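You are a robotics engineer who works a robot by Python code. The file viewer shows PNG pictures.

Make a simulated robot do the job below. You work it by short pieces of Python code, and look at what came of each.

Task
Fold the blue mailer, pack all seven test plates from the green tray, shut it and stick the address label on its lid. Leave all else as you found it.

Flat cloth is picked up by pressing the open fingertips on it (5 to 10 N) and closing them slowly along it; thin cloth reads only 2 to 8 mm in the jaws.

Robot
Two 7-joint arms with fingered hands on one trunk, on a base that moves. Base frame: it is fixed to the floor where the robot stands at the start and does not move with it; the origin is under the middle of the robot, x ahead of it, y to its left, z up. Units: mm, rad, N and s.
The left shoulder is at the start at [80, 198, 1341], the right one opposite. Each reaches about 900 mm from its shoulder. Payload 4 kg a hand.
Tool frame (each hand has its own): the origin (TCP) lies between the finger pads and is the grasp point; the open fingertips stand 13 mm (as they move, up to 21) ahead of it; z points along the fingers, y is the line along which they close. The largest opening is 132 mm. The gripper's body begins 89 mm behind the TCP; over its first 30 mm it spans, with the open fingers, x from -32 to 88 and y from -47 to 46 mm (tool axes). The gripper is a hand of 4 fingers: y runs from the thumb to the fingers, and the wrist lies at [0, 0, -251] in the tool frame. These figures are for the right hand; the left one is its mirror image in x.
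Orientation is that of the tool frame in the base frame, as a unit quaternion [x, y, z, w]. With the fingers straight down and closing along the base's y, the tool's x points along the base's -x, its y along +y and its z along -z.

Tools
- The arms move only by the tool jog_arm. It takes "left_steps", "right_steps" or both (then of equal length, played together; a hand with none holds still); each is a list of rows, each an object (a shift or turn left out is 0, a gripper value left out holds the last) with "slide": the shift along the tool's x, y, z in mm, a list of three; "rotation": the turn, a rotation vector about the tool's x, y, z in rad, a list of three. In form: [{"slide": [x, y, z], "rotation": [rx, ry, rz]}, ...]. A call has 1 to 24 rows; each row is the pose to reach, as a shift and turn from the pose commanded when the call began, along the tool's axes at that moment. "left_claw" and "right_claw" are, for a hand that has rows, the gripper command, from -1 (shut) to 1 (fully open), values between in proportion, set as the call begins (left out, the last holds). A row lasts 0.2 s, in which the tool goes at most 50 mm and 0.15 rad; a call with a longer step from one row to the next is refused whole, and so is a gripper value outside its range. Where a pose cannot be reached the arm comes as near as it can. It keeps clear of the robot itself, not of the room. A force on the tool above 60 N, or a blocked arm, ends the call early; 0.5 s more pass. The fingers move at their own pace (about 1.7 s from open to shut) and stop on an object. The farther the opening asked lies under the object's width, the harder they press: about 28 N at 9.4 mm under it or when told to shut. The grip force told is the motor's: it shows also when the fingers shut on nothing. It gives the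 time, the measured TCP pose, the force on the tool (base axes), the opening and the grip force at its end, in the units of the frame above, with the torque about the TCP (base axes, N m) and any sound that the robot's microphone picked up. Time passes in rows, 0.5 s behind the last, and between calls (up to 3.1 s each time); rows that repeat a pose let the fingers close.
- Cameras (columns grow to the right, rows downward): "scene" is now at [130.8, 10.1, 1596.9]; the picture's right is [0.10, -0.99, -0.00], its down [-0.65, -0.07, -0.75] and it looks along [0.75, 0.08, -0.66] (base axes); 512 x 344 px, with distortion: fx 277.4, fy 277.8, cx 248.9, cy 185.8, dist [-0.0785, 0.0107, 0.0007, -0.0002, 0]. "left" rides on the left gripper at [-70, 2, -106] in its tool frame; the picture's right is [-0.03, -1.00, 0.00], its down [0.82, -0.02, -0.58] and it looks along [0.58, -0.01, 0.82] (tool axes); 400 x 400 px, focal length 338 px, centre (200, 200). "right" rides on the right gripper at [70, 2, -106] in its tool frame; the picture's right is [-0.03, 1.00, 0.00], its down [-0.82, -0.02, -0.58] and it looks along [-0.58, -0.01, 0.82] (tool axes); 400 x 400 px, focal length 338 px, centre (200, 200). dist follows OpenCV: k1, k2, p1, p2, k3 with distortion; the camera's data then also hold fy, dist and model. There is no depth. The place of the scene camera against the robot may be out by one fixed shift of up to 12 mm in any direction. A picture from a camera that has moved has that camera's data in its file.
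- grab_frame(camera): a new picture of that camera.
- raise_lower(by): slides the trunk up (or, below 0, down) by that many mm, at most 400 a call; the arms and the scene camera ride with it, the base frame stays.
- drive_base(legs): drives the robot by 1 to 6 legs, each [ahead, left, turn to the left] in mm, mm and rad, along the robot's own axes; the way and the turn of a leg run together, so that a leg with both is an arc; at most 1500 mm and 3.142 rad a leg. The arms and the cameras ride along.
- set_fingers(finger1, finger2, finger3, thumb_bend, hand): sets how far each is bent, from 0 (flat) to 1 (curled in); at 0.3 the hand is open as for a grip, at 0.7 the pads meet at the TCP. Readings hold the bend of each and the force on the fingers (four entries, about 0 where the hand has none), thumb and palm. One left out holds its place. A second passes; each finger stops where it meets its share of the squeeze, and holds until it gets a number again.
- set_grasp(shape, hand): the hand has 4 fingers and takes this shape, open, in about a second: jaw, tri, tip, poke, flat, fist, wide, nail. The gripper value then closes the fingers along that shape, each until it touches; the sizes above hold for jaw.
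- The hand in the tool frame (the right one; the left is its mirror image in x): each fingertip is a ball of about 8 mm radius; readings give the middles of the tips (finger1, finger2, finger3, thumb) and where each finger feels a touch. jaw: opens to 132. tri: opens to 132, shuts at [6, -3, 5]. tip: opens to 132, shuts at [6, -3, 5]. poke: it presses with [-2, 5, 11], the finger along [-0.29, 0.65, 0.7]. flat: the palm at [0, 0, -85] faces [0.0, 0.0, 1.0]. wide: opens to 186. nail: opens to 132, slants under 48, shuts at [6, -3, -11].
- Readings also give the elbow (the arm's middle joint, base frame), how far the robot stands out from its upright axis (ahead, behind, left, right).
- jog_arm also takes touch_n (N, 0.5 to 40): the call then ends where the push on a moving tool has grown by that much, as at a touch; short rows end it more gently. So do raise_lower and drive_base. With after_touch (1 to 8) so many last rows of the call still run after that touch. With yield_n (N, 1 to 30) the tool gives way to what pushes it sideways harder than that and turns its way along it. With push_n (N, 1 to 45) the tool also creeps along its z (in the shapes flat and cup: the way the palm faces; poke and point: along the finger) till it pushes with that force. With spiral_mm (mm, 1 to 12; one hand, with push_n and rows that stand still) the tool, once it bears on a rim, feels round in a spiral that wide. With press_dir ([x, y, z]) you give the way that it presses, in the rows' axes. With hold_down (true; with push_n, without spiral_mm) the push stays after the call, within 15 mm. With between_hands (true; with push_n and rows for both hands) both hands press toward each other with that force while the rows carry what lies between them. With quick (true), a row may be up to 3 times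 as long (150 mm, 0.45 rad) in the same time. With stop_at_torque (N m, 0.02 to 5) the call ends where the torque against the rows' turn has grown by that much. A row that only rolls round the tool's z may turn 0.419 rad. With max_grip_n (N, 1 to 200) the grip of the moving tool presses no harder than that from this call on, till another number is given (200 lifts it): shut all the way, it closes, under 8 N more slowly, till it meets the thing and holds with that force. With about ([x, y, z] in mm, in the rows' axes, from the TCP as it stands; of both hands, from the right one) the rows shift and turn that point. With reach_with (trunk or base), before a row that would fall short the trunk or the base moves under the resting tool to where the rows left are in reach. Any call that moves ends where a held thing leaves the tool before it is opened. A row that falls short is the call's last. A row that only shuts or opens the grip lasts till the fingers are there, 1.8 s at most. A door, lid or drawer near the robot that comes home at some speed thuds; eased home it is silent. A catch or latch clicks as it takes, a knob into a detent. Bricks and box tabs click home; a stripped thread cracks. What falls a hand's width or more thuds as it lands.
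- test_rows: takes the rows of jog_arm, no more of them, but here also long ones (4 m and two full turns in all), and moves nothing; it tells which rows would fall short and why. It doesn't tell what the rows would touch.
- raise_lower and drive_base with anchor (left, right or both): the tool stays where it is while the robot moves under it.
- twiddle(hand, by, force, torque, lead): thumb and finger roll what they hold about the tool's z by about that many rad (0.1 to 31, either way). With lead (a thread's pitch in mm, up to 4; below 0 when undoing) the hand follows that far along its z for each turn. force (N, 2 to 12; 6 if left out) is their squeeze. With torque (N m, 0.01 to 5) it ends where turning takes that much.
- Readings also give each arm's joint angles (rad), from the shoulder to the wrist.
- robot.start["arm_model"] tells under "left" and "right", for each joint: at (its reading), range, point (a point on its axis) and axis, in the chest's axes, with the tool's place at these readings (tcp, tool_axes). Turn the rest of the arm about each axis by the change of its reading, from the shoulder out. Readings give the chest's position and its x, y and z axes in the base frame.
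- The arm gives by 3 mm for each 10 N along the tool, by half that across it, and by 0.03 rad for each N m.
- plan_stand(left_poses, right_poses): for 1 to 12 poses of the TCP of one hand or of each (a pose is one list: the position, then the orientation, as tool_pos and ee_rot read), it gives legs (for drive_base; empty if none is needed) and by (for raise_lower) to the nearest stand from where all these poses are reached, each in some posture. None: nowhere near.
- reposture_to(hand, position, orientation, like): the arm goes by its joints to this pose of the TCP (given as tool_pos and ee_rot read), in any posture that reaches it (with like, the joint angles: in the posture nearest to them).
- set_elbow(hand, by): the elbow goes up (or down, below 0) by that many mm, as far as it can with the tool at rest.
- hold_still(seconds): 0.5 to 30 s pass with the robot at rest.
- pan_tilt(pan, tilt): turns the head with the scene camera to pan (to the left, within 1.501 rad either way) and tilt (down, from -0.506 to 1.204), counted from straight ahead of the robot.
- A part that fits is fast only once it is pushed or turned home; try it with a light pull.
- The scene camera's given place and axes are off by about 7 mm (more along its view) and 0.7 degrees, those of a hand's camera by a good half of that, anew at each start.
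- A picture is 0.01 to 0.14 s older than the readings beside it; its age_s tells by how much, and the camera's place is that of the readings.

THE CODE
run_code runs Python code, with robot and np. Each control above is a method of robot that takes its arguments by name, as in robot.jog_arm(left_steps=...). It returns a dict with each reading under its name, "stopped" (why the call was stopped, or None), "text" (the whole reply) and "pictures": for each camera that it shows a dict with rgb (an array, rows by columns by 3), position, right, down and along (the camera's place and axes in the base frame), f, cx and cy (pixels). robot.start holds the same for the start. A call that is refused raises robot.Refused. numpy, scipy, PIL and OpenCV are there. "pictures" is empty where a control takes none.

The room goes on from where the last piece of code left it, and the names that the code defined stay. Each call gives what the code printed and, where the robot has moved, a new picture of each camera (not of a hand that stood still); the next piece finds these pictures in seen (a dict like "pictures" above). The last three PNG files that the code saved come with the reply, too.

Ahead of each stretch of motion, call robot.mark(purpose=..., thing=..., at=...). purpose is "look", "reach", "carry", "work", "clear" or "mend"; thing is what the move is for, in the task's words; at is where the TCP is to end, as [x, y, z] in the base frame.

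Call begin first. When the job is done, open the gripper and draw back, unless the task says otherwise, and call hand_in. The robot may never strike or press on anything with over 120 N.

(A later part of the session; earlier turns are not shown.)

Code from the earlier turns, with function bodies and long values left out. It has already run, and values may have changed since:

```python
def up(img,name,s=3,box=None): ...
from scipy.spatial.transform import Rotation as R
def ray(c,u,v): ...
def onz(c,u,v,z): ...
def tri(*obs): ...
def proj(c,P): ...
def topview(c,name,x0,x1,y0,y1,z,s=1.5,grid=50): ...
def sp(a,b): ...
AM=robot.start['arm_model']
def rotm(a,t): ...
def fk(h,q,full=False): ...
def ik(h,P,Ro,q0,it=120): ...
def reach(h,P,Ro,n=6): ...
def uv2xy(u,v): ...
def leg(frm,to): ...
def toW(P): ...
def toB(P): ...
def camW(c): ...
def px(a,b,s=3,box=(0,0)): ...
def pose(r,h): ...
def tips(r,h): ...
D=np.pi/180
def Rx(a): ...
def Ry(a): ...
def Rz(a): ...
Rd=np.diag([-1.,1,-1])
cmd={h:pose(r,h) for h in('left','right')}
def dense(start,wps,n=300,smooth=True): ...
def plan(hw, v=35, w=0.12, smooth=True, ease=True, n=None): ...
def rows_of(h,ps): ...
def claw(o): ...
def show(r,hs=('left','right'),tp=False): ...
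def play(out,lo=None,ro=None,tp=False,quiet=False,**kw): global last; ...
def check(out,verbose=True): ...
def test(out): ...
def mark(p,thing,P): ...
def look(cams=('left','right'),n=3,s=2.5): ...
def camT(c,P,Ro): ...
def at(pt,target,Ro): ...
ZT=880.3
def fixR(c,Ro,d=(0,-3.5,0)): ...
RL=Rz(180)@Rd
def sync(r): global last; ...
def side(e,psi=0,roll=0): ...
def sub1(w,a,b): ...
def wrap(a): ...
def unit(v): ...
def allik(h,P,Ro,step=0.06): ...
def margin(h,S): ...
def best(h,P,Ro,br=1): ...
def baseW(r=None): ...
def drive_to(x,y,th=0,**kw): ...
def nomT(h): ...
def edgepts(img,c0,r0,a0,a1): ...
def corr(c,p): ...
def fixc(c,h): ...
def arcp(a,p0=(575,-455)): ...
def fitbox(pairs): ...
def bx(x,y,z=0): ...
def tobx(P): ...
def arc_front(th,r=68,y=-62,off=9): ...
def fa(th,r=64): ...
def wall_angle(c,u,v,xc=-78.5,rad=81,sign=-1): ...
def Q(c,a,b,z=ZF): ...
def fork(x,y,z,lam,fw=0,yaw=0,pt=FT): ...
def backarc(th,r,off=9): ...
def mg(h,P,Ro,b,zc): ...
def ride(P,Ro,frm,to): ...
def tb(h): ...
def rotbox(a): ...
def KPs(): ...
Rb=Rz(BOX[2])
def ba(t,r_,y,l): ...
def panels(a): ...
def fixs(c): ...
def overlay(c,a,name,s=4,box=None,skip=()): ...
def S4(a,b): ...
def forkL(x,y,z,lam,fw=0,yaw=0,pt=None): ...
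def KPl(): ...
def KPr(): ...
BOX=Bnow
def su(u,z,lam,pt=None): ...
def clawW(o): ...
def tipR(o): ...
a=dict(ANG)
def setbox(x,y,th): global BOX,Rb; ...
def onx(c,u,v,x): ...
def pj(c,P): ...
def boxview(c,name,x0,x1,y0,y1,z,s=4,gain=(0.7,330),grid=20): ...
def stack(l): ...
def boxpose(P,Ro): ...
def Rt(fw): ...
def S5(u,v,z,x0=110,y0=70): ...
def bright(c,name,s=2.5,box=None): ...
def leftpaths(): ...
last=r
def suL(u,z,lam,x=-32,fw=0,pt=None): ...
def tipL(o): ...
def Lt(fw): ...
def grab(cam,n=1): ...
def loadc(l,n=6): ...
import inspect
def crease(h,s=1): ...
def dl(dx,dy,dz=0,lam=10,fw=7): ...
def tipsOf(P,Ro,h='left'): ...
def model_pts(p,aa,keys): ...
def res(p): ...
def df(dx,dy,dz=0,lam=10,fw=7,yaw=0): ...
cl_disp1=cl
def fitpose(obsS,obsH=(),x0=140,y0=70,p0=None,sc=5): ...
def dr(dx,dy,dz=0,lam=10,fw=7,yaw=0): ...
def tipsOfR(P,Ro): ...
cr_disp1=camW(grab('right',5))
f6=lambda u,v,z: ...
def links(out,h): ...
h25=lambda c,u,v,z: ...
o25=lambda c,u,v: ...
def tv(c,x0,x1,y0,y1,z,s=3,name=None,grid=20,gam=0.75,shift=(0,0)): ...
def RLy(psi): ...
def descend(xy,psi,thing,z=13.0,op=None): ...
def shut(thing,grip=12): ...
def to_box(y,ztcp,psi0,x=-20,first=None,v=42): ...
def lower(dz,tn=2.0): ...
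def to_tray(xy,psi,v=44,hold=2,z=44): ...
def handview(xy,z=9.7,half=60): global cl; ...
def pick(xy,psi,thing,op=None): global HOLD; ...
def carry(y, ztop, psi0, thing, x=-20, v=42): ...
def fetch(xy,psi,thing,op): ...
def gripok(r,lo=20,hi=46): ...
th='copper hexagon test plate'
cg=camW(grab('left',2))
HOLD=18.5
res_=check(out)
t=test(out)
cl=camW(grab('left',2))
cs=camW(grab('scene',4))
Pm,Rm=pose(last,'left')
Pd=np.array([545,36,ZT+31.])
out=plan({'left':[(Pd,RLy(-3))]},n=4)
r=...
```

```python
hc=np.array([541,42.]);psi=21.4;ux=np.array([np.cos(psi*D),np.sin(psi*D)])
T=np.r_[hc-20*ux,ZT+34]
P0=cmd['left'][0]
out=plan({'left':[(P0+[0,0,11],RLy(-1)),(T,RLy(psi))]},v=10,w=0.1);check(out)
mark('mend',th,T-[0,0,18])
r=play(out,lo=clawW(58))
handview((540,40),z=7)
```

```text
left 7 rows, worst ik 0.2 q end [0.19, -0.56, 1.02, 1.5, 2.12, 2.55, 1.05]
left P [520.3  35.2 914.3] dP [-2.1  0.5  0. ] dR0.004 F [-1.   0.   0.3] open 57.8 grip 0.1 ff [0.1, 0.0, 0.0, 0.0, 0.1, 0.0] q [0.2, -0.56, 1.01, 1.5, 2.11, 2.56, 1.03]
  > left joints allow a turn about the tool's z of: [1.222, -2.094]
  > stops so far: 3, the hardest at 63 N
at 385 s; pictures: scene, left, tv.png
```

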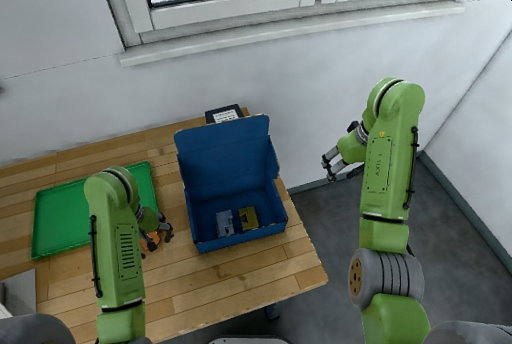

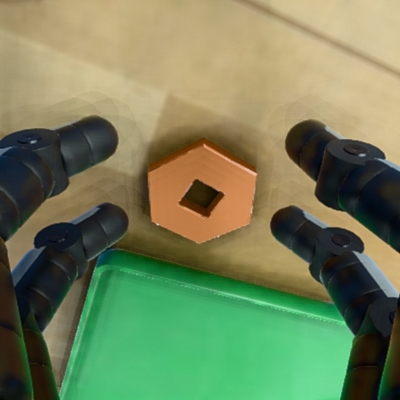

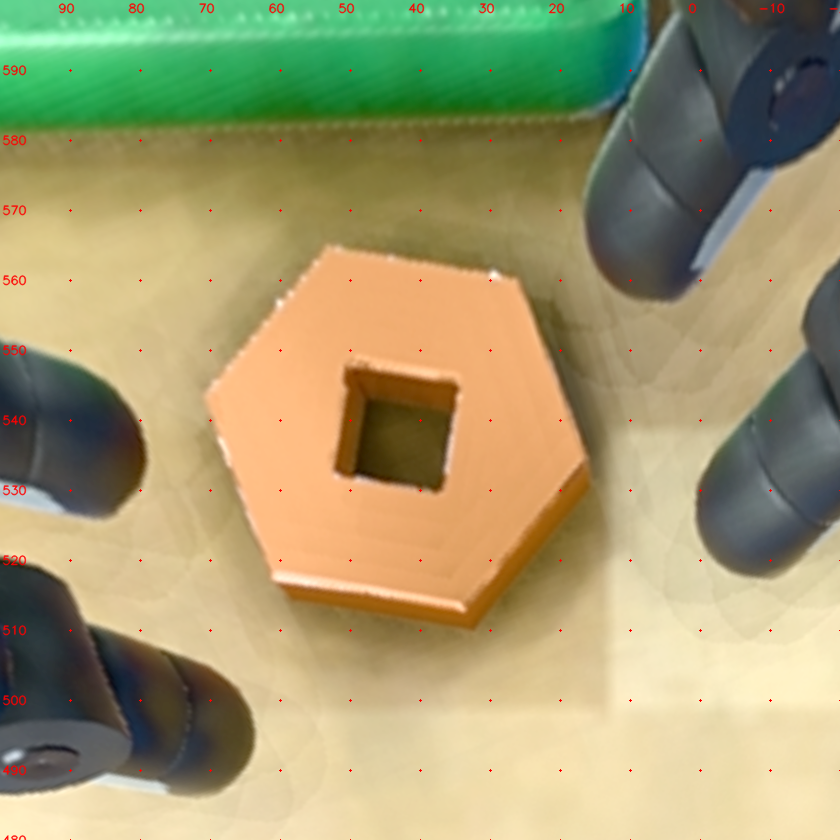

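```python
r=descend((521.1,36.7),20.5,th,z=12)
mark('mend',th,cmd['left'][0])
r=play({'left':[cmd['left']]*5},lo=0,max_grip_n=12,push_n=3)
HOLD=pose(r,'left')[0][2]-ZT;print(HOLD,r['left_fingertips'],r['left_bend'])
cg=camW(grab('left',2));bright(cg,'grip_.png',2)
f=r['left_finger forces']
if min(f[1],f[2])>3:
    cm=cmd['left']
    r=play({'left':[(cm[0]+[0,0,d],cm[1]) for d in(5,11,16,18)]})
    print(r['left_fingertips'],r['left_bend'])
    cl=camW(grab('left',2));bright(cl,'left_.png',2)
```

```text
STOPPED: stopped in row 6 (left hand): the force on the tool changed by as much as was asked; the commanded pose now lies on the row's line, as far along as the tool got
left P [522.7  36.3 894.5] dP [0. 0. 0.] dR0.000 F [-1.   0.2  0.3] open 58.0 grip 0.0 ff [0.0, 0.3, 0.0, 0.1, 0.0, 0.1] q [0.2, -0.52, 0.93, 1.51, 2.17, 2.48, 1.07]
  > left joints allow a turn about the tool's z of: [1.745, -2.269]
  > stops so far: 3, the hardest at 63 N
  > stopped in row 6 (left hand): the force on the tool changed by as much as was asked; the commanded pose now lies on the row's line, as far along as the tool got
tips [[518.6, -5.3, 9.9], [551.8, 7.9, 8.8], [526.0, 76.9, 8.8], [491.3, 64.6, 9.8]]
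left P [522.9  36.9 898.7] dP [0. 0. 0.] dR0.000 F [-0.7  1.6  2.4] open 11.0 grip 11.9 ff [0.0, 9.3, 10.7, 0.0, 0.1, 0.0] q [0.2, -0.52, 0.94, 1.51, 2.16, 2.49, 1.06]
  > left_touch: [-, [19.9, 22.9, 12.2], [17.4, -25.8, 12.8], -]
  > left joints allow a turn about the tool's z of: [1.745, -2.269]
  > stops so far: 3, the hardest at 63 N
18.40000000000009 [[-17.8, 7.3, 4.3], [17.9, 24.4, 4.0], [18.0, -25.7, 3.4], [-18.6, -3.8, 4.3]] [0.71, 0.61, 0.59, 0.7]
left P [523.   38.1 915.1] dP [ 0.1  1.2 -1.6] dR0.006 F [ 0.2  0.4 -0.9] open 11.0 grip 11.5 ff [0.0, 7.9, 7.9, 0.0, 0.0, 0.0] q [0.2, -0.55, 1.01, 1.49, 2.1, 2.57, 1.0]
  > left_touch: [-, [19.1, 22.9, 13.2], [18.8, -26.3, 12.2], -]
  > left joints allow a turn about the tool's z of: [1.222, -2.269]
  > stops so far: 3, the hardest at 63 N
[[-17.8, 7.3, 4.3], [17.9, 24.4, 4.0], [18.0, -25.7, 3.4], [-18.6, -3.8, 4.3]] [0.71, 0.61, 0.59, 0.7]
at 395 s; pictures: scene, left, grip_.png, left_.png
```

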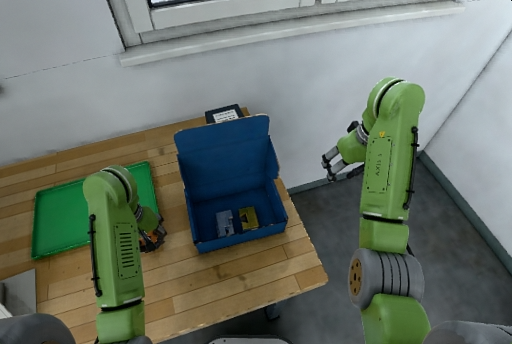

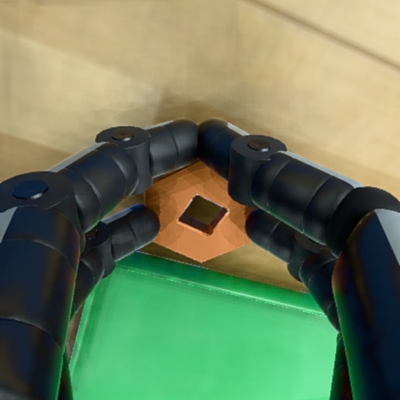

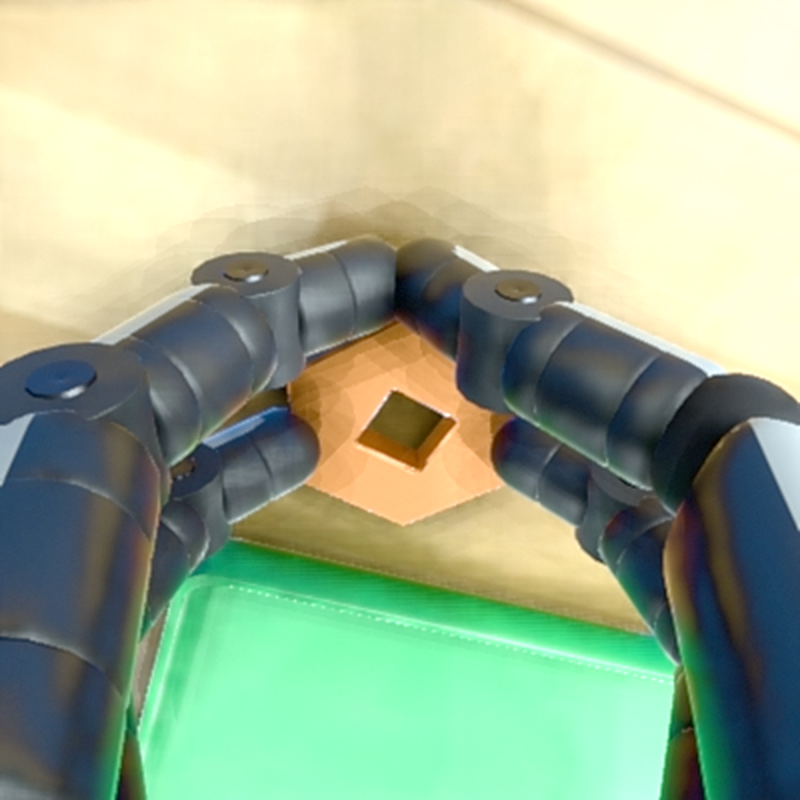

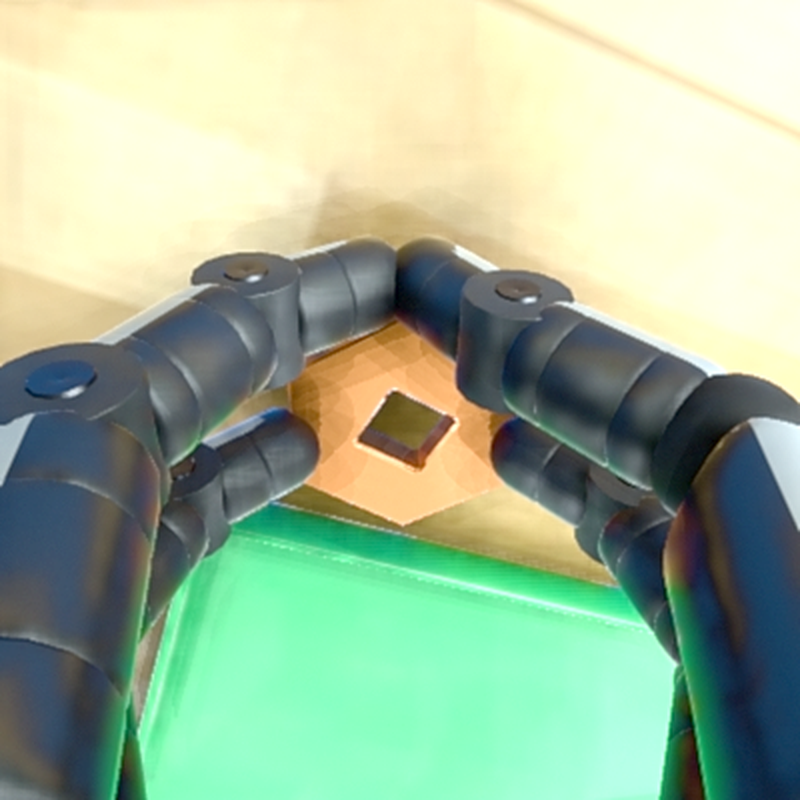

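```python
pb=BOX[2];print(tobx(cmd['left'][0]))
W=[(bx(-33,222,78),Rz(10)@Ry(-1)@RL),(bx(-36,170,118),Rz(pb+2)@Ry(-3)@RL),(bx(-36,30,119),Lt(3)),(bx(-35,-33,90),Lt(1)),(bx(-34,-36,56),Lt(0))]
out=plan({'left':W},v=38,w=0.12);res_=check(out);t=test(out)
print([tobx(p[0]).round(0).tolist() for p in out['left']])
if res_['left']<2 and 'every row' in t['text']:
    mark('carry',th,bx(-34,-36,44))
    r=play(out)
    if not r['stopped']: r=lower(20,2.0)
    cl=camW(grab('left',2));bright(cl,'left_.png',2)
    cs=camW(grab('scene',4));tv(cs,560,850,-20,400,14,2.5,'tv.png');cs_tray2=cs
```

```text
[-32.4 235.3  36.4]
left 11 rows, worst ik 0.0 q end [-0.49, -0.05, 0.8, 1.24, 2.05, 2.64, 1.22]
every row is in reach
left fingertips at the last pose, as now bent (base frame): [[573.0, 151.0, 931.0], [563.0, 112.0, 931.0], [612.0, 121.0, 931.0], [584.0, 153.0, 931.0]]
[[-33.0, 234.0, 50.0], [-33.0, 223.0, 76.0], [-35.0, 199.0, 104.0], [-36.0, 165.0, 118.0], [-37.0, 130.0, 119.0], [-37.0, 92.0, 119.0], [-36.0, 54.0, 119.0], [-36.0, 18.0, 118.0], [-35.0, -22.0, 103.0], [-35.0, -35.0, 77.0], [-34.0, -36.0, 56.0]]
left P [ 502.9 -233.4  935.6] dP [-1.4  0.4 -0.7] dR0.005 F [ 0.2 -0.  -0.2] open 11.0 grip 12.6 ff [0.1, 7.2, 7.0, 0.0, 0.1, 0.0] q [-0.49, -0.04, 0.77, 1.28, 2.02, 2.67, 1.19]
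  > left_touch: [-, [19.4, 23.1, 13.1], [19.4, -25.5, 13.2], -]
  > left joints allow a turn about the tool's z of: [4.538, -1.92]
  > stops so far: 3, the hardest at 63 N
STOPPED: stopped in row 4 (left hand): the force on the tool changed by as much as was asked; the commanded pose now lies on the row's line, as far along as the tool got
left P [ 505.3 -233.6  926. ] dP [0. 0. 0.] dR0.000 F [ 0.2 -1.4 -0.9] open 11.1 grip 12.3 ff [0.1, 8.7, 8.7, 0.0, 0.0, 0.0] q [-0.49, -0.03, 0.72, 1.3, 2.05, 2.63, 1.22]
  > left_touch: [-, [19.1, 23.3, 12.8], [18.5, -25.8, 13.5], -]
  > left joints allow a turn about the tool's z of: [4.538, -1.92]
  > stops so far: 3, the hardest at 63 N
  > stopped in row 4 (left hand): the force on the tool changed by as much as was asked; the commanded pose now lies on the row's line, as far along as the tool got
TCP box [-33.  -35.7  45.7] [-1.3, -0.5, -0.9]
at 403 s; pictures: scene, left, left_.png, tv.png
```

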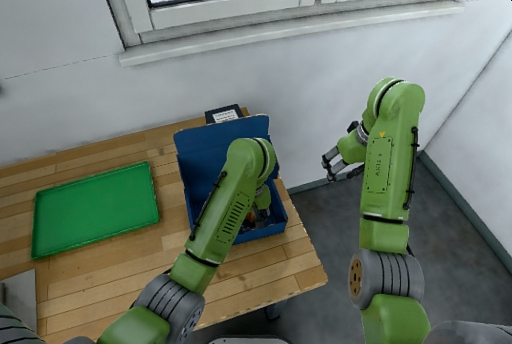

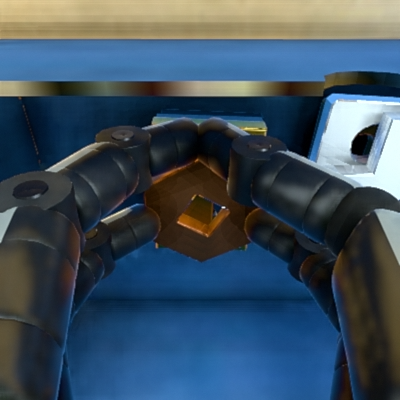

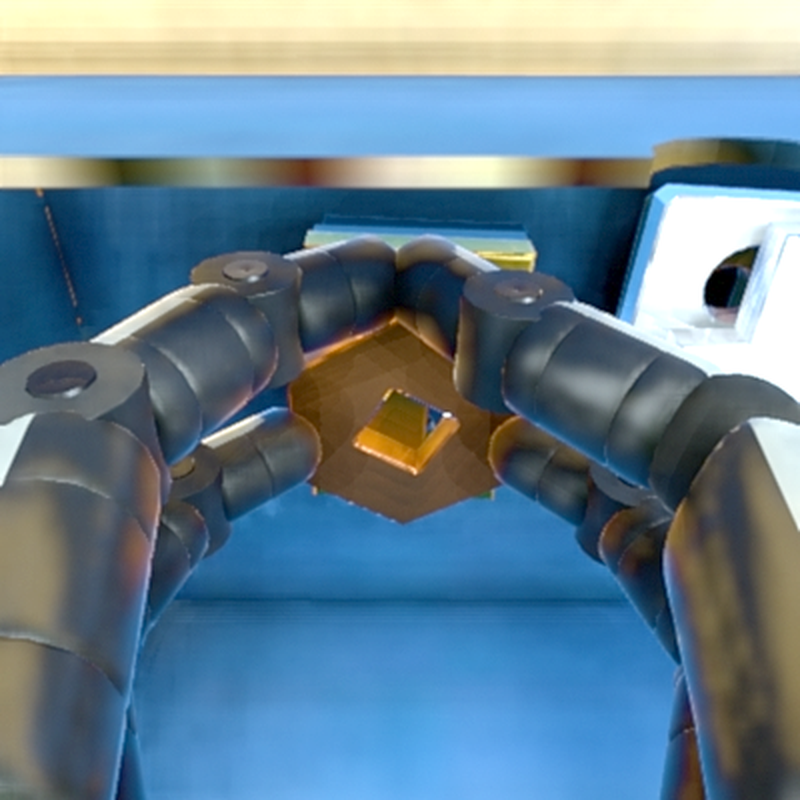

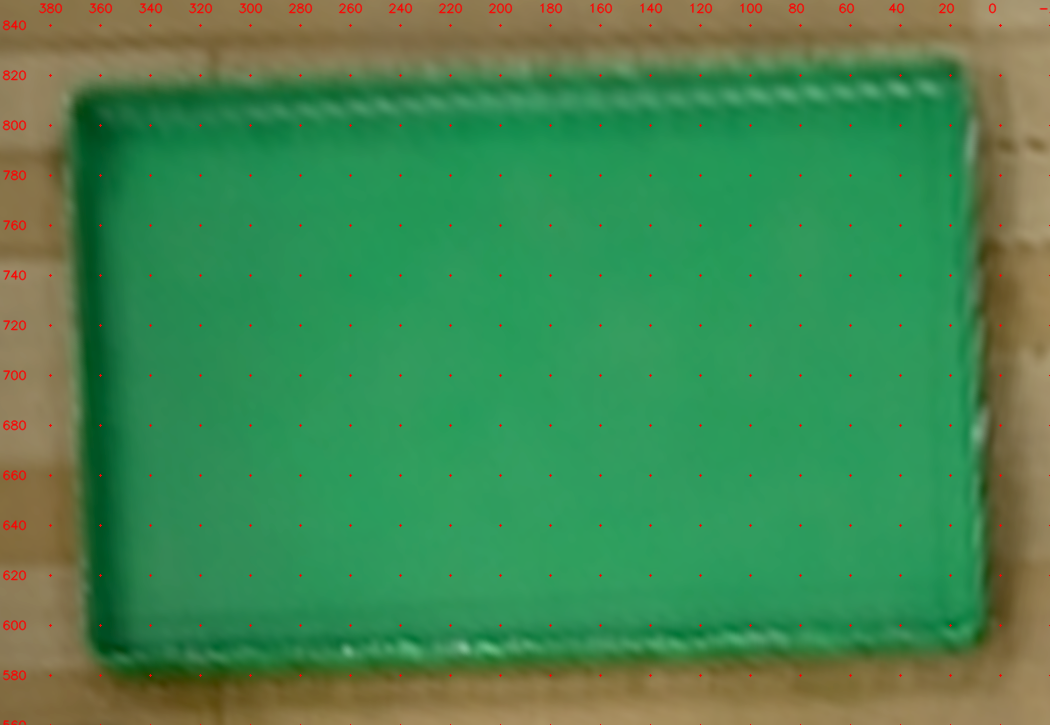

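```python
S=tobx(cmd['left'][0]);Rrim=Rz(2)@Rx(8)@RL
Pg=np.array([698.,11.,ZT+16.5])
W=[(bx(S[0],S[1]+1,82),Lt(1)),(bx(-34,40,114),Lt(3)),(bx(-33,160,116),Lt(4)),(bx(22,222,108),Rz(-1)@Ry(-2)@Rx(3)@RL),(Pg+[-28,3,58],Rz(1.5)@Rx(7)@RL),(Pg+[0,-3,30],Rrim)]
out=plan({'left':W},v=42);out['left']=[cmd['left']]*4+out['left'];res_=check(out);t=test(out)
print([tobx(p[0]).round(0).tolist() for p in out['left']])
if res_['left']<2 and 'every row' in t['text']:
    mark('reach','green tray',Pg)
    r=play(out,lo=clawW(50))
    handview((700,10),z=15)
    cs=camW(grab('scene',4));overlay(cs,a,'ov.png',5,(130,70,330,270));bright(cs,'z.png',10,(185,180,295,260))
```

```text
left 17 rows, worst ik 0.2 q end [0.12, 0.23, 0.72, 0.89, 2.11, 2.37, 0.87]
every row is in reach
left fingertips at the last pose, as now bent (base frame): [[851.0, 16.0, 921.0], [844.0, -23.0, 919.0], [892.0, -10.0, 926.0], [862.0, 20.0, 923.0]]
[[-33.0, -36.0, 46.0], [-33.0, -36.0, 46.0], [-33.0, -36.0, 46.0], [-33.0, -36.0, 46.0], [-33.0, -35.0, 68.0], [-33.0, -25.0, 94.0], [-34.0, 16.0, 111.0], [-34.0, 57.0, 115.0], [-35.0, 97.0, 115.0], [-35.0, 136.0, 116.0], [-30.0, 170.0, 116.0], [-6.0, 206.0, 113.0], [26.0, 222.0, 107.0], [63.0, 223.0, 97.0], [101.0, 222.0, 83.0], [131.0, 220.0, 62.0], [144.0, 217.0, 47.0]]
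left P [698.    7.3 925.5] dP [ 0.  -0.7 -1.3] dR0.008 F [ 0.6 -0.1 -0.5] open 50.4 grip 0.0 ff [0.0, 0.0, 0.0, 0.0, 0.0, 0.0] q [0.11, 0.25, 0.67, 0.94, 2.08, 2.41, 0.85]
  > left joints allow a turn about the tool's z of: [4.189, -2.269]
  > stops so far: 3, the hardest at 63 N
at 410 s; pictures: scene, left, tv.png, ov.png, z.png
```

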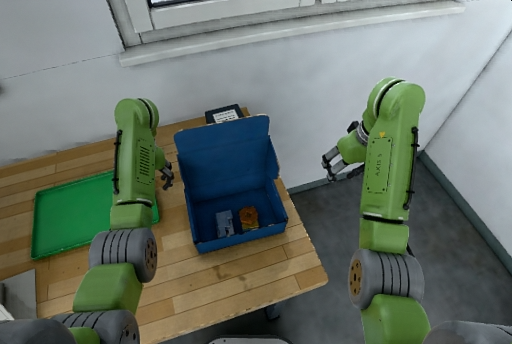

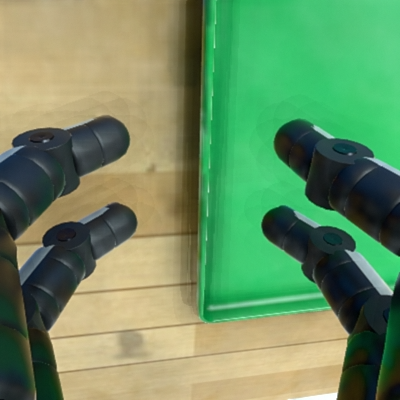

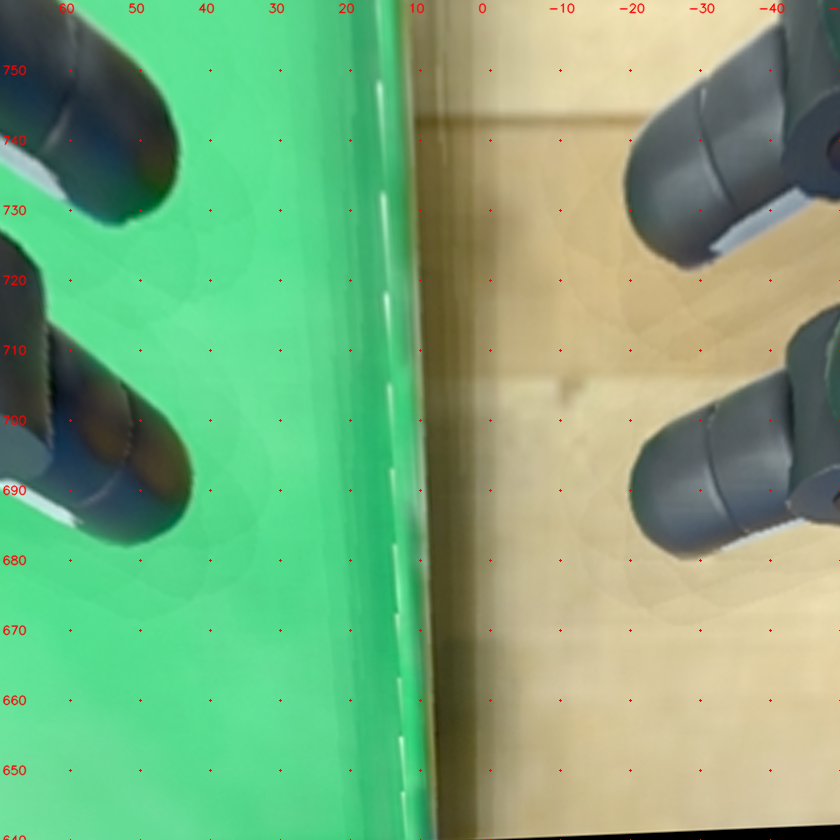

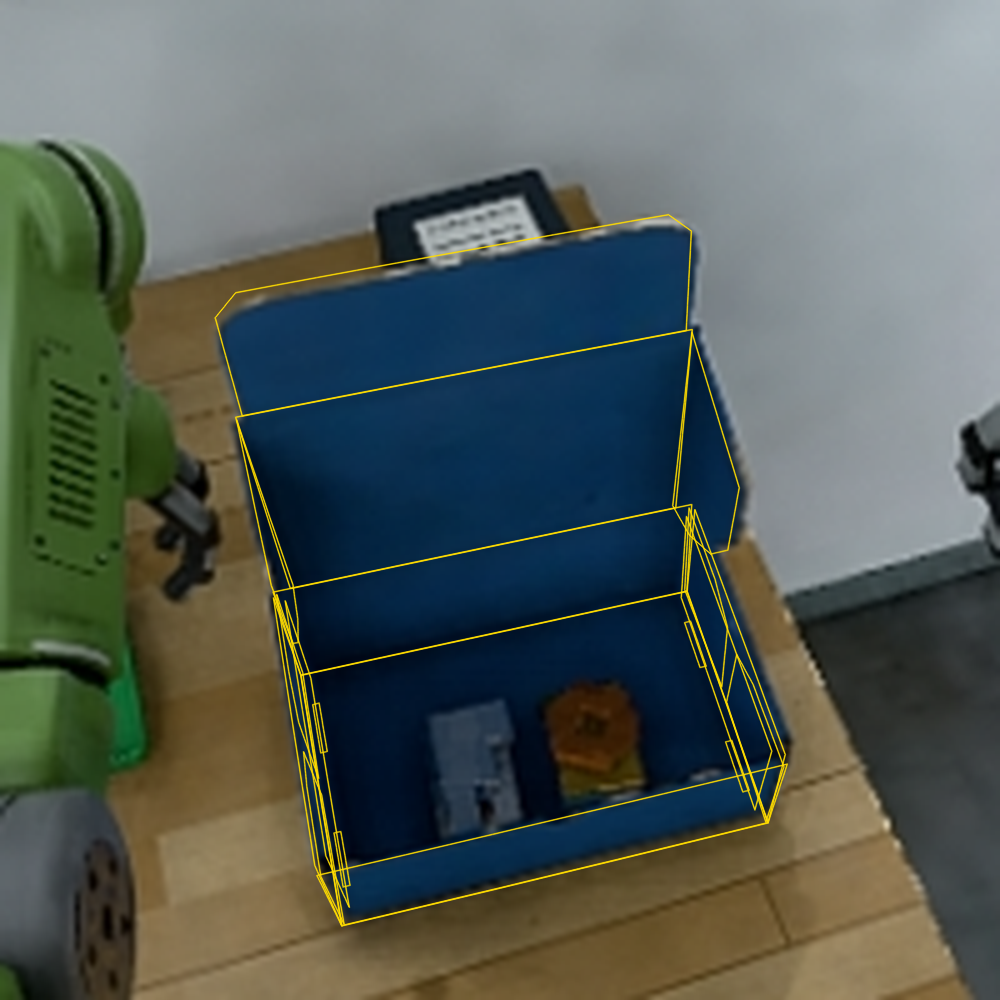

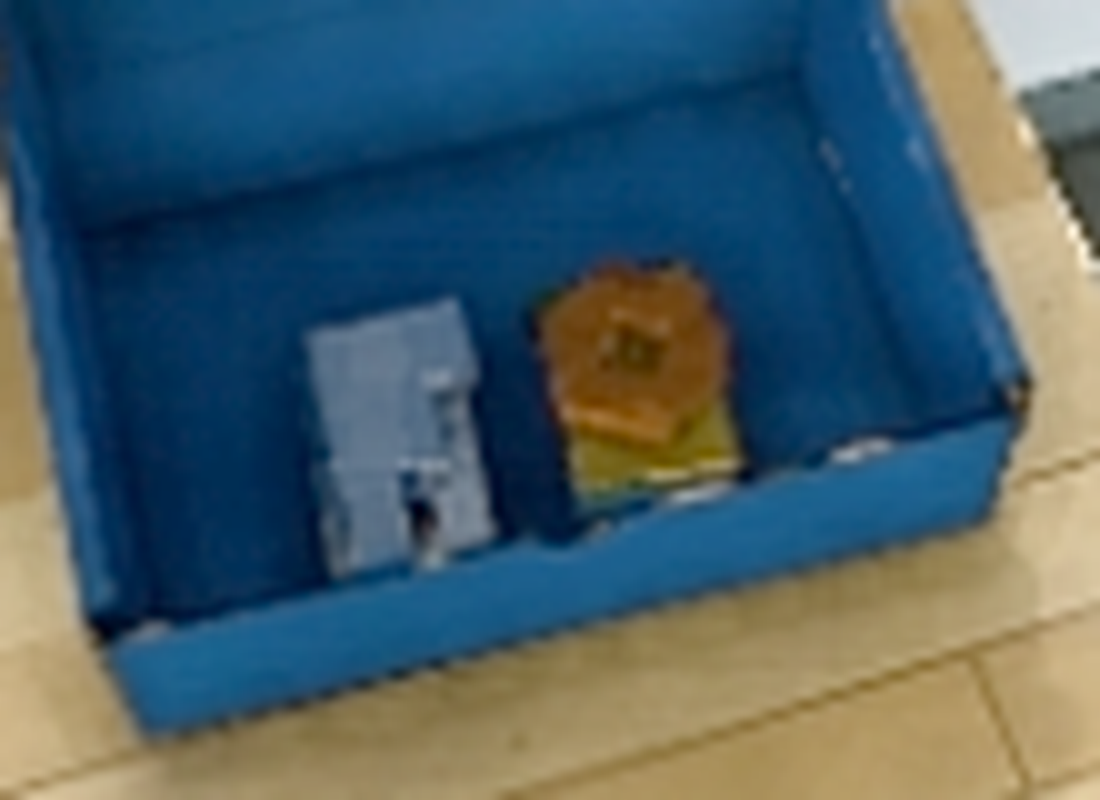

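```python
Rrim=Rz(1.8)@Rx(8)@RL
Pg=np.array([699.,12.8,ZT+17.6])
mark('reach','green tray',Pg)
r=play(plan({'left':[(Pg,Rrim)]},v=9),lo=clawW(22))
print((tips(r,'left')-[0,0,ZT]).round(1).tolist())
dz=ZT+16.3-pose(r,'left')[0][2]
mark('work','green tray',Pg)
P=cmd['left'][0]+[0,0,np.clip(dz,-3,1)]
r=play({'left':[(P,Rrim)]*4},lo=0,max_grip_n=14)
print((tips(r,'left')-[0,0,ZT]).round(1).tolist())
cl=camW(grab('left',2));bright(cl,'left_.png',2)
```

```text
left P [699.4  11.4 896.9] dP [ 0.4 -1.4 -1. ] dR0.008 F [0.5 0.2 0.3] open 21.0 grip 0.1 ff [0.3, 0.1, 0.0, 0.1, 0.0, 0.1] q [0.12, 0.26, 0.58, 0.96, 2.16, 2.3, 0.92]
  > left joints allow a turn about the tool's z of: [4.189, -2.094]
  > stops so far: 3, the hardest at 63 N
[[681.8, -6.1, 8.9], [717.8, -5.5, 9.0], [716.6, 30.9, 13.9], [680.6, 30.2, 14.0]]
left P [699.9  12.3 896.7] dP [ 0.9 -0.5 -0.9] dR0.008 F [0.  1.  2.4] open 0.0 grip 14.1 ff [11.9, 11.8, 13.6, 0.0, 14.1, 0.0] q [0.12, 0.26, 0.58, 0.96, 2.16, 2.3, 0.92]
  > left_touch: [[-18.7, 1.8, 5.2], [17.4, 1.2, 4.9], [17.9, -2.9, 5.7], [-17.9, -1.7, 5.6]]
  > left joints allow a turn about the tool's z of: [4.189, -2.094]
  > stops so far: 3, the hardest at 63 N
[[681.7, 5.2, 11.1], [718.0, 7.5, 10.0], [717.4, 19.9, 11.8], [681.4, 19.5, 13.6]]
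at 413 s; pictures: scene, left, left_.png
```

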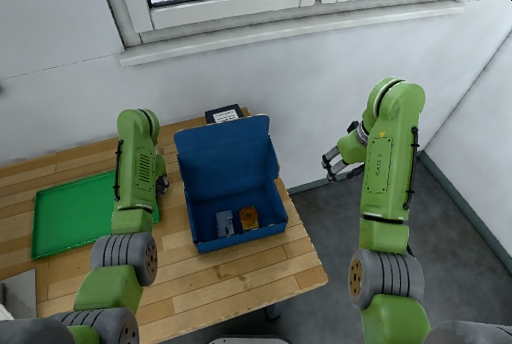

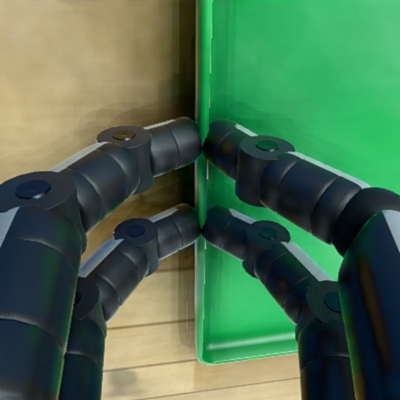

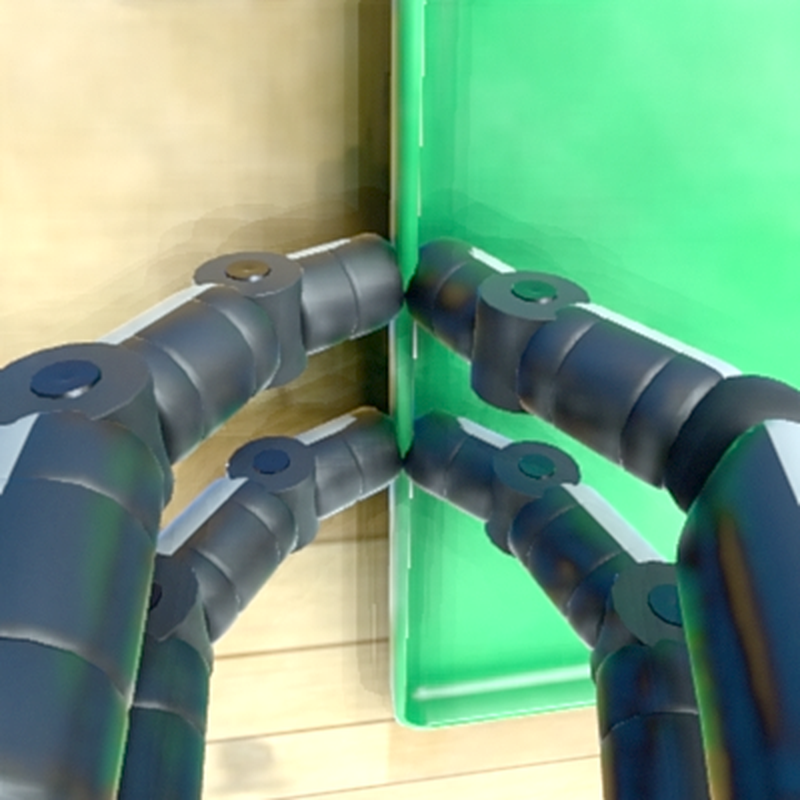

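```python
P0=cmd['left'][0].copy()
W=[(P0+[6,120,0],Rz(1.0)@Rx(8)@RL),(P0+[3,290,-1.5],Rz(1.5)@Rx(8)@RL),(np.array([695.5,399.8,P0[2]-3.5]),Rz(2.3)@Rx(8)@RL)]
out=plan({'left':W},v=22);res_=check(out);t=test(out)
mark('carry','green tray',W[-1][0])
r=play(out)
print((tips(r,'left')-[0,0,ZT]).round(1).tolist())
cl=camW(grab('left',2));bright(cl,'left_.png',2.5)
```

```text
left 19 rows, worst ik 0.2 q end [0.86, 0.65, 0.33, 0.64, 2.42, 1.89, 0.46]
every row is in reach
left fingertips at the last pose, as now bent (base frame): [[1233.0, 107.0, 888.0], [1243.0, 73.0, 888.0], [1256.0, 76.0, 890.0], [1246.0, 111.0, 890.0]]
left P [698.3 400.5 897. ] dP [2.8 0.7 2.9] dR0.009 F [ 0.1 -2.4  6.1] open 0.0 grip 13.7 ff [14.2, 13.5, 14.4, 0.0, 16.8, 0.0] q [0.86, 0.66, 0.31, 0.65, 2.41, 1.89, 0.46]
  > left_touch: [[-19.2, 2.1, 5.6], [18.1, 1.0, 5.0], [18.9, -2.5, 4.9], [-17.5, -2.1, 6.2]]
  > left joints allow a turn about the tool's z of: [3.491, -2.443]
  > stops so far: 3, the hardest at 63 N
[[680.2, 393.3, 11.4], [716.5, 395.8, 10.3], [716.2, 408.8, 13.7], [679.6, 407.4, 12.3]]
at 417 s; pictures: scene, left, left_.png
```

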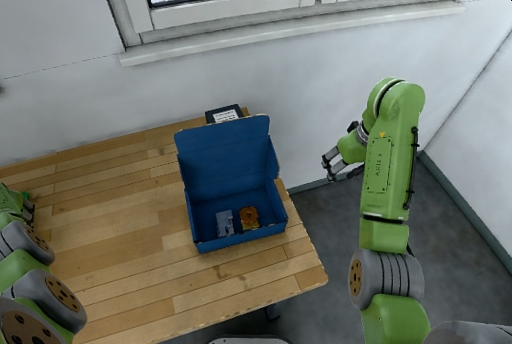

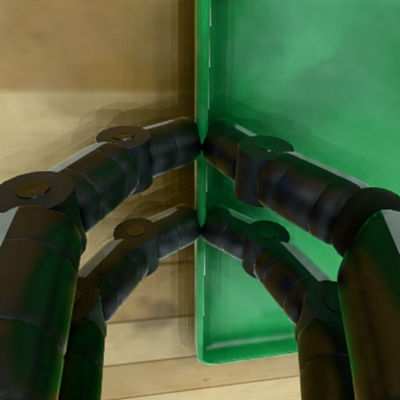

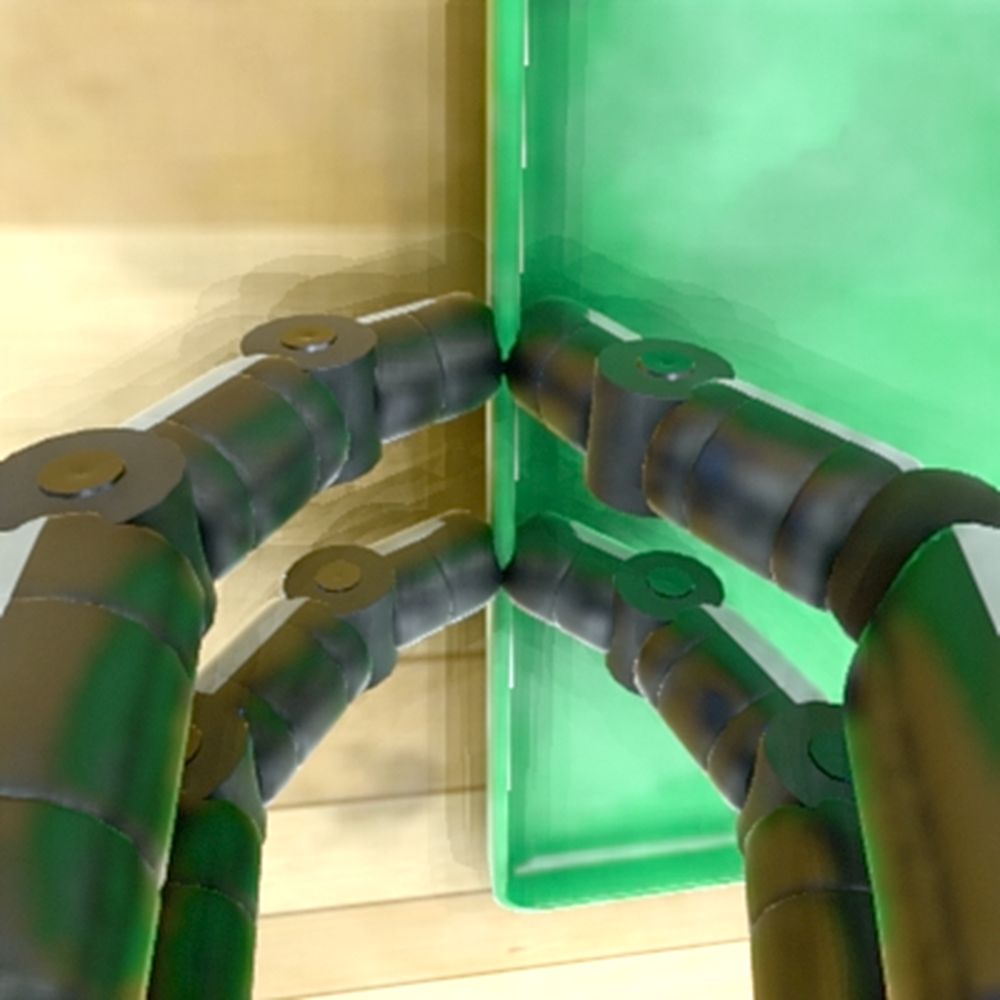

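```python
up(cr_disp1['rgb'],'z.png',7,(225,255,365,385))
up(cl_disp1['rgb'],'z2.png',7,(0,240,140,370))
cs=camW(grab('scene',8));up(cs['rgb'],'z3.png',16,(195,95,255,135))
```

```text
at 417 s; pictures: z.png, z2.png, z3.png
```

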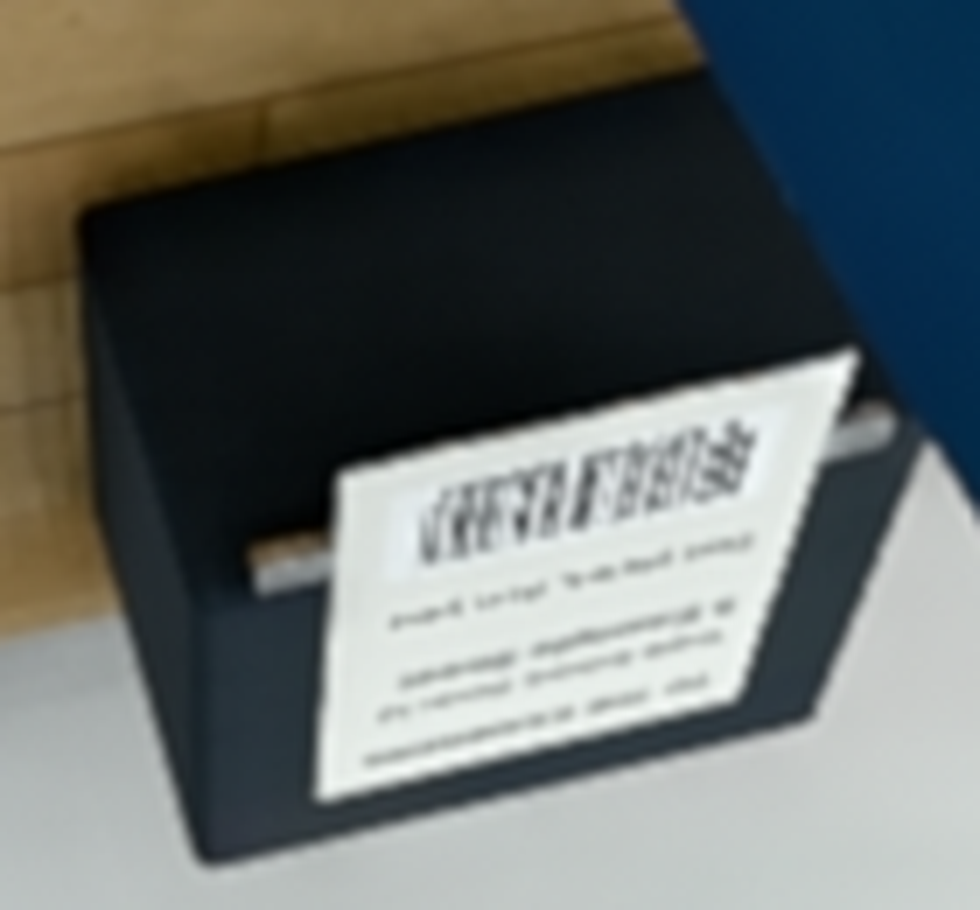

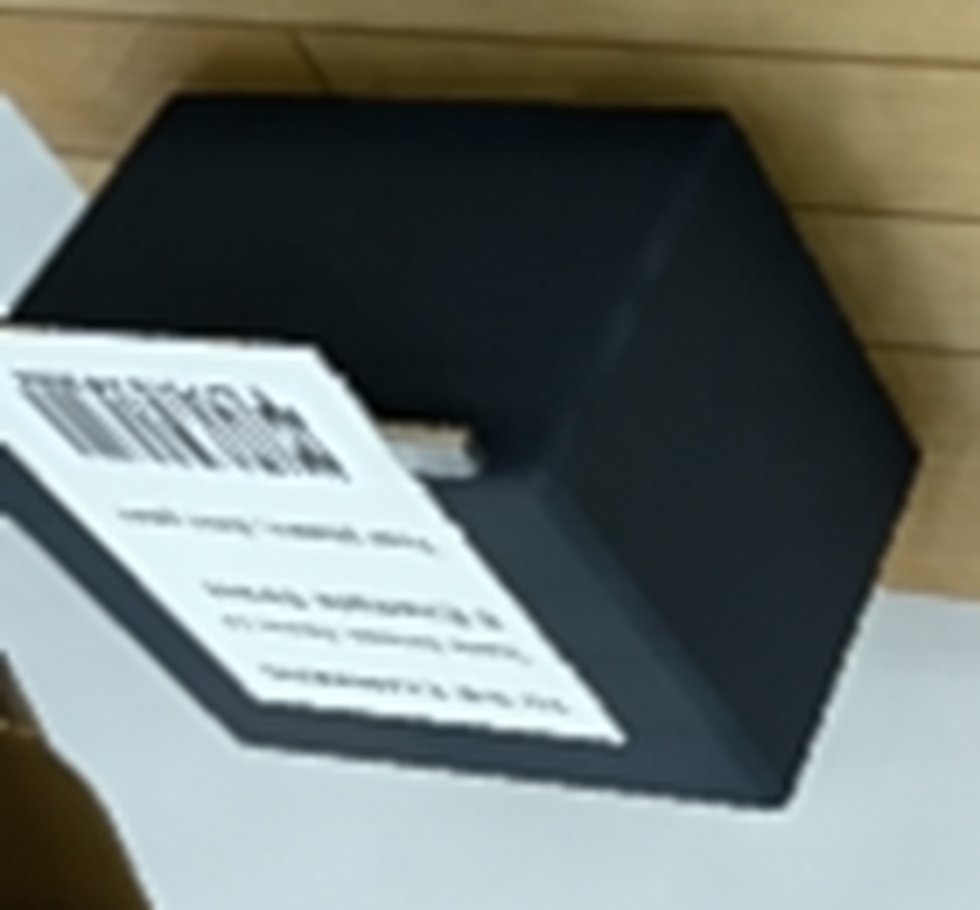

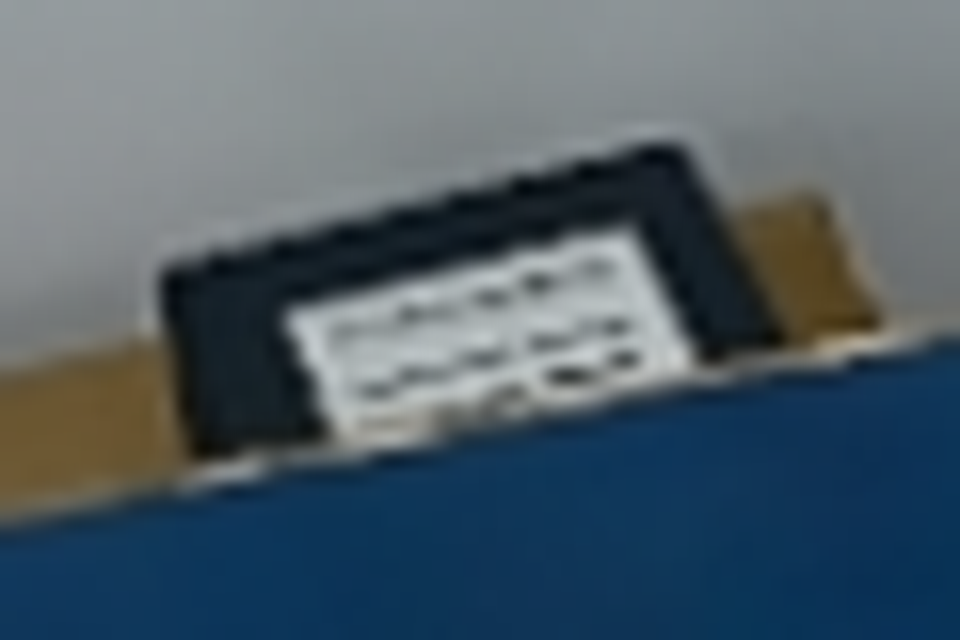

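```python
cR=fixc(cr_disp1,'right');cL=fixc(cl_disp1,'left')
oR=lambda u,v:(cR,225+u/7-.5,255+v/7-.5);oL=lambda u,v:(cL,u/7-.5,240+v/7-.5);oS=lambda u,v:(cs,195+u/16-.5,95+v/16-.5)
pts={'label near-left':(oR(860,347),oL(316,346)),
'label far-left':(oR(744,700),oL(627,743)),
'label far-right':(oR(314,802),oL(258,702)),
'bar left top front':(oR(890,412),oL(470,438)),
'body far-left top':(oR(815,718),oL(788,806)),
'body far-right top':(oR(203,868),oL(243,744)),
'body near-right bottom':(oR(78,215),oL(170,96))}
for k,o in pts.items():
    x,e=tri(*o);print(k,(x-[0,0,ZT]).round(1),e)
for z in (96,98,100,102):
    print(z,'R',[(onz(*oR(u,v),ZT+z)[:2]).round(1).tolist() for u,v in((860,347),(744,700),(314,802),(336,470),(255,565),(258,595))],'S',[(onz(*oS(u,v),ZT+z)[:2]).round(1).tolist() for u,v in((283,314),(636,226))])
print('near-left bottom',onz(*oL(727,113),ZT).round(1),'far-left bottom',onz(*oL(922,457),ZT).round(1),'near-right bottom',onz(*oL(170,96),ZT).round(1),onz(*oR(78,215),ZT).round(1))
```

```text
label near-left [ 780.5 -229.9   73.5] [0.1, 0.1]
label far-left [ 895.8 -224.1   74.5] [0.3, 0.3]
label far-right [ 901.6 -302.3   73.5] [0.7, 0.7]
bar left top front [ 806.2 -217.6   71.1] [0.4, 0.4]
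body far-left top [ 921.  -203.2   71.1] [0.4, 0.4]
body far-right top [ 927.2 -320.4   71.1] [0.9, 0.9]
body near-right bottom [ 820.9 -325.9    0.1] [0.2, 0.2]
96 R [[736.4, -252.9], [836.9, -247.3], [838.6, -315.4], [739.4, -320.4], [759.4, -329.5], [767.8, -328.5]] S [[880.4, -227.2], [883.4, -303.3]]
98 R [[732.5, -254.9], [831.5, -249.4], [833.2, -316.5], [735.4, -321.5], [755.1, -330.4], [763.4, -329.5]] S [[878.1, -226.9], [881.2, -302.7]]
100 R [[728.6, -257.0], [826.1, -251.5], [827.7, -317.6], [731.4, -322.5], [750.9, -331.3], [759.0, -330.4]] S [[875.8, -226.5], [878.9, -302.1]]
102 R [[724.6, -259.0], [820.7, -253.7], [822.3, -318.8], [727.5, -323.6], [746.6, -332.2], [754.6, -331.4]] S [[873.6, -226.2], [876.6, -301.6]]
near-left bottom [ 815.  -209.3  880.3] far-left bottom [ 922.1 -203.6  880.3] near-right bottom [ 821.4 -326.3  880.3] [ 820.7 -325.9  880.3]
at 417 s; pictures: none, as the robot has not moved
```

```python
print(np.round(AM['left']['range'],2).tolist(),np.round(AM['right']['range'],2).tolist())
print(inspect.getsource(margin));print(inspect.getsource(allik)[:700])
def e2(t): return np.array([-np.cos(t*D),np.sin(t*D)])
def n2(t): return np.array([np.sin(t*D),np.cos(t*D)])
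def Cpt(phi,beta,r,xh=81,off=9.3): return np.array([xh,82.5])+154*e2(phi)+r*e2(phi-beta)+off*n2(phi-beta)
def tuckpose(h,phi,beta,r,y,fw,xh=81,yaw=0):
    c=Cpt(phi,beta,r,xh)
    Ro=Rb@Rz(yaw)@Ry(-fw)@(RL if h=='left' else Rd)
    return at([18 if h=='left' else -18,0,5],bx(c[0],y,c[1]),Ro)
bases={'now':(73.4,-90.6,-18.1),'back80':(-3,-66,-18.1),'back140':(-60,-47,-18.1)}
for h,y in(('left',10),('right',-10)):
  for bn,b in bases.items():
    s=''
    for phi,beta,fws in((93.5,0,(15,30)),(60,3,(15,30)),(30,3,(10,25)),(0,3,(0,15)),(8,75,(0,10)),(32,108,(0,10))):
        s+=' | %d/%d:'%(phi,beta)+','.join('%.2f'%mg(h,*tuckpose(h,phi,beta,55,y,fw),b,1363) for fw in fws)
    print(h,bn,s)
```

```text
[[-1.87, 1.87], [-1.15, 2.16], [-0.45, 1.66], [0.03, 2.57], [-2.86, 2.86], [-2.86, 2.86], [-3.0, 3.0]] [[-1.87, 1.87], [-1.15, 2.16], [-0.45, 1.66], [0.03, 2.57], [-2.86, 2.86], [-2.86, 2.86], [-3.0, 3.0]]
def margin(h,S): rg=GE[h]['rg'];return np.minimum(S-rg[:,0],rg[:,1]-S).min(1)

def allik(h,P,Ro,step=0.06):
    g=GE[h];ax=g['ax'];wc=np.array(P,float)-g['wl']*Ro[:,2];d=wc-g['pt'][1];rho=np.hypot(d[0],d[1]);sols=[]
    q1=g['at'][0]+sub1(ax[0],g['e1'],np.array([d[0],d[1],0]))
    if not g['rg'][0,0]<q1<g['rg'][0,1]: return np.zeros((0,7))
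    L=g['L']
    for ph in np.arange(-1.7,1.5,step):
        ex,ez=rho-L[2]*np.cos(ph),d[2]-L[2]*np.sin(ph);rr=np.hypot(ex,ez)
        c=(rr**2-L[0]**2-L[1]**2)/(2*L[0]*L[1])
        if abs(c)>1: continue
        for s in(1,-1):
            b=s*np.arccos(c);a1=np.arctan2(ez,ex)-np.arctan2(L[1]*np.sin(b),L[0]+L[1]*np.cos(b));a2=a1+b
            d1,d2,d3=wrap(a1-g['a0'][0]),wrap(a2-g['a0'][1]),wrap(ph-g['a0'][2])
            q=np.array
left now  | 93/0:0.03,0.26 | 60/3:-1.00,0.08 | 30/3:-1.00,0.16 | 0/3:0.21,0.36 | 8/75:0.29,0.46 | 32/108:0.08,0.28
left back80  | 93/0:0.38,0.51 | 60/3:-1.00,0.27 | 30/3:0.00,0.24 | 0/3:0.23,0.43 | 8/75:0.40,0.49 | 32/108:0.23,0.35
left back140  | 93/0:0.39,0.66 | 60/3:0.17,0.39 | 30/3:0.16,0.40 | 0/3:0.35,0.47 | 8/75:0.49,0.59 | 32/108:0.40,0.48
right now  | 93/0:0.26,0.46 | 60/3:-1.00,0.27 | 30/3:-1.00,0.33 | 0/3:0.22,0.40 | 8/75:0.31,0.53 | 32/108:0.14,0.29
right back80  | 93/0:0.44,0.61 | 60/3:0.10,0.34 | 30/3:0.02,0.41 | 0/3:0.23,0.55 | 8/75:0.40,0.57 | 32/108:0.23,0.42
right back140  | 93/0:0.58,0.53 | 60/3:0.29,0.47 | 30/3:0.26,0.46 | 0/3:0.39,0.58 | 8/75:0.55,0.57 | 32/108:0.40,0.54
at 417 s; pictures: none, as the robot has not moved
```

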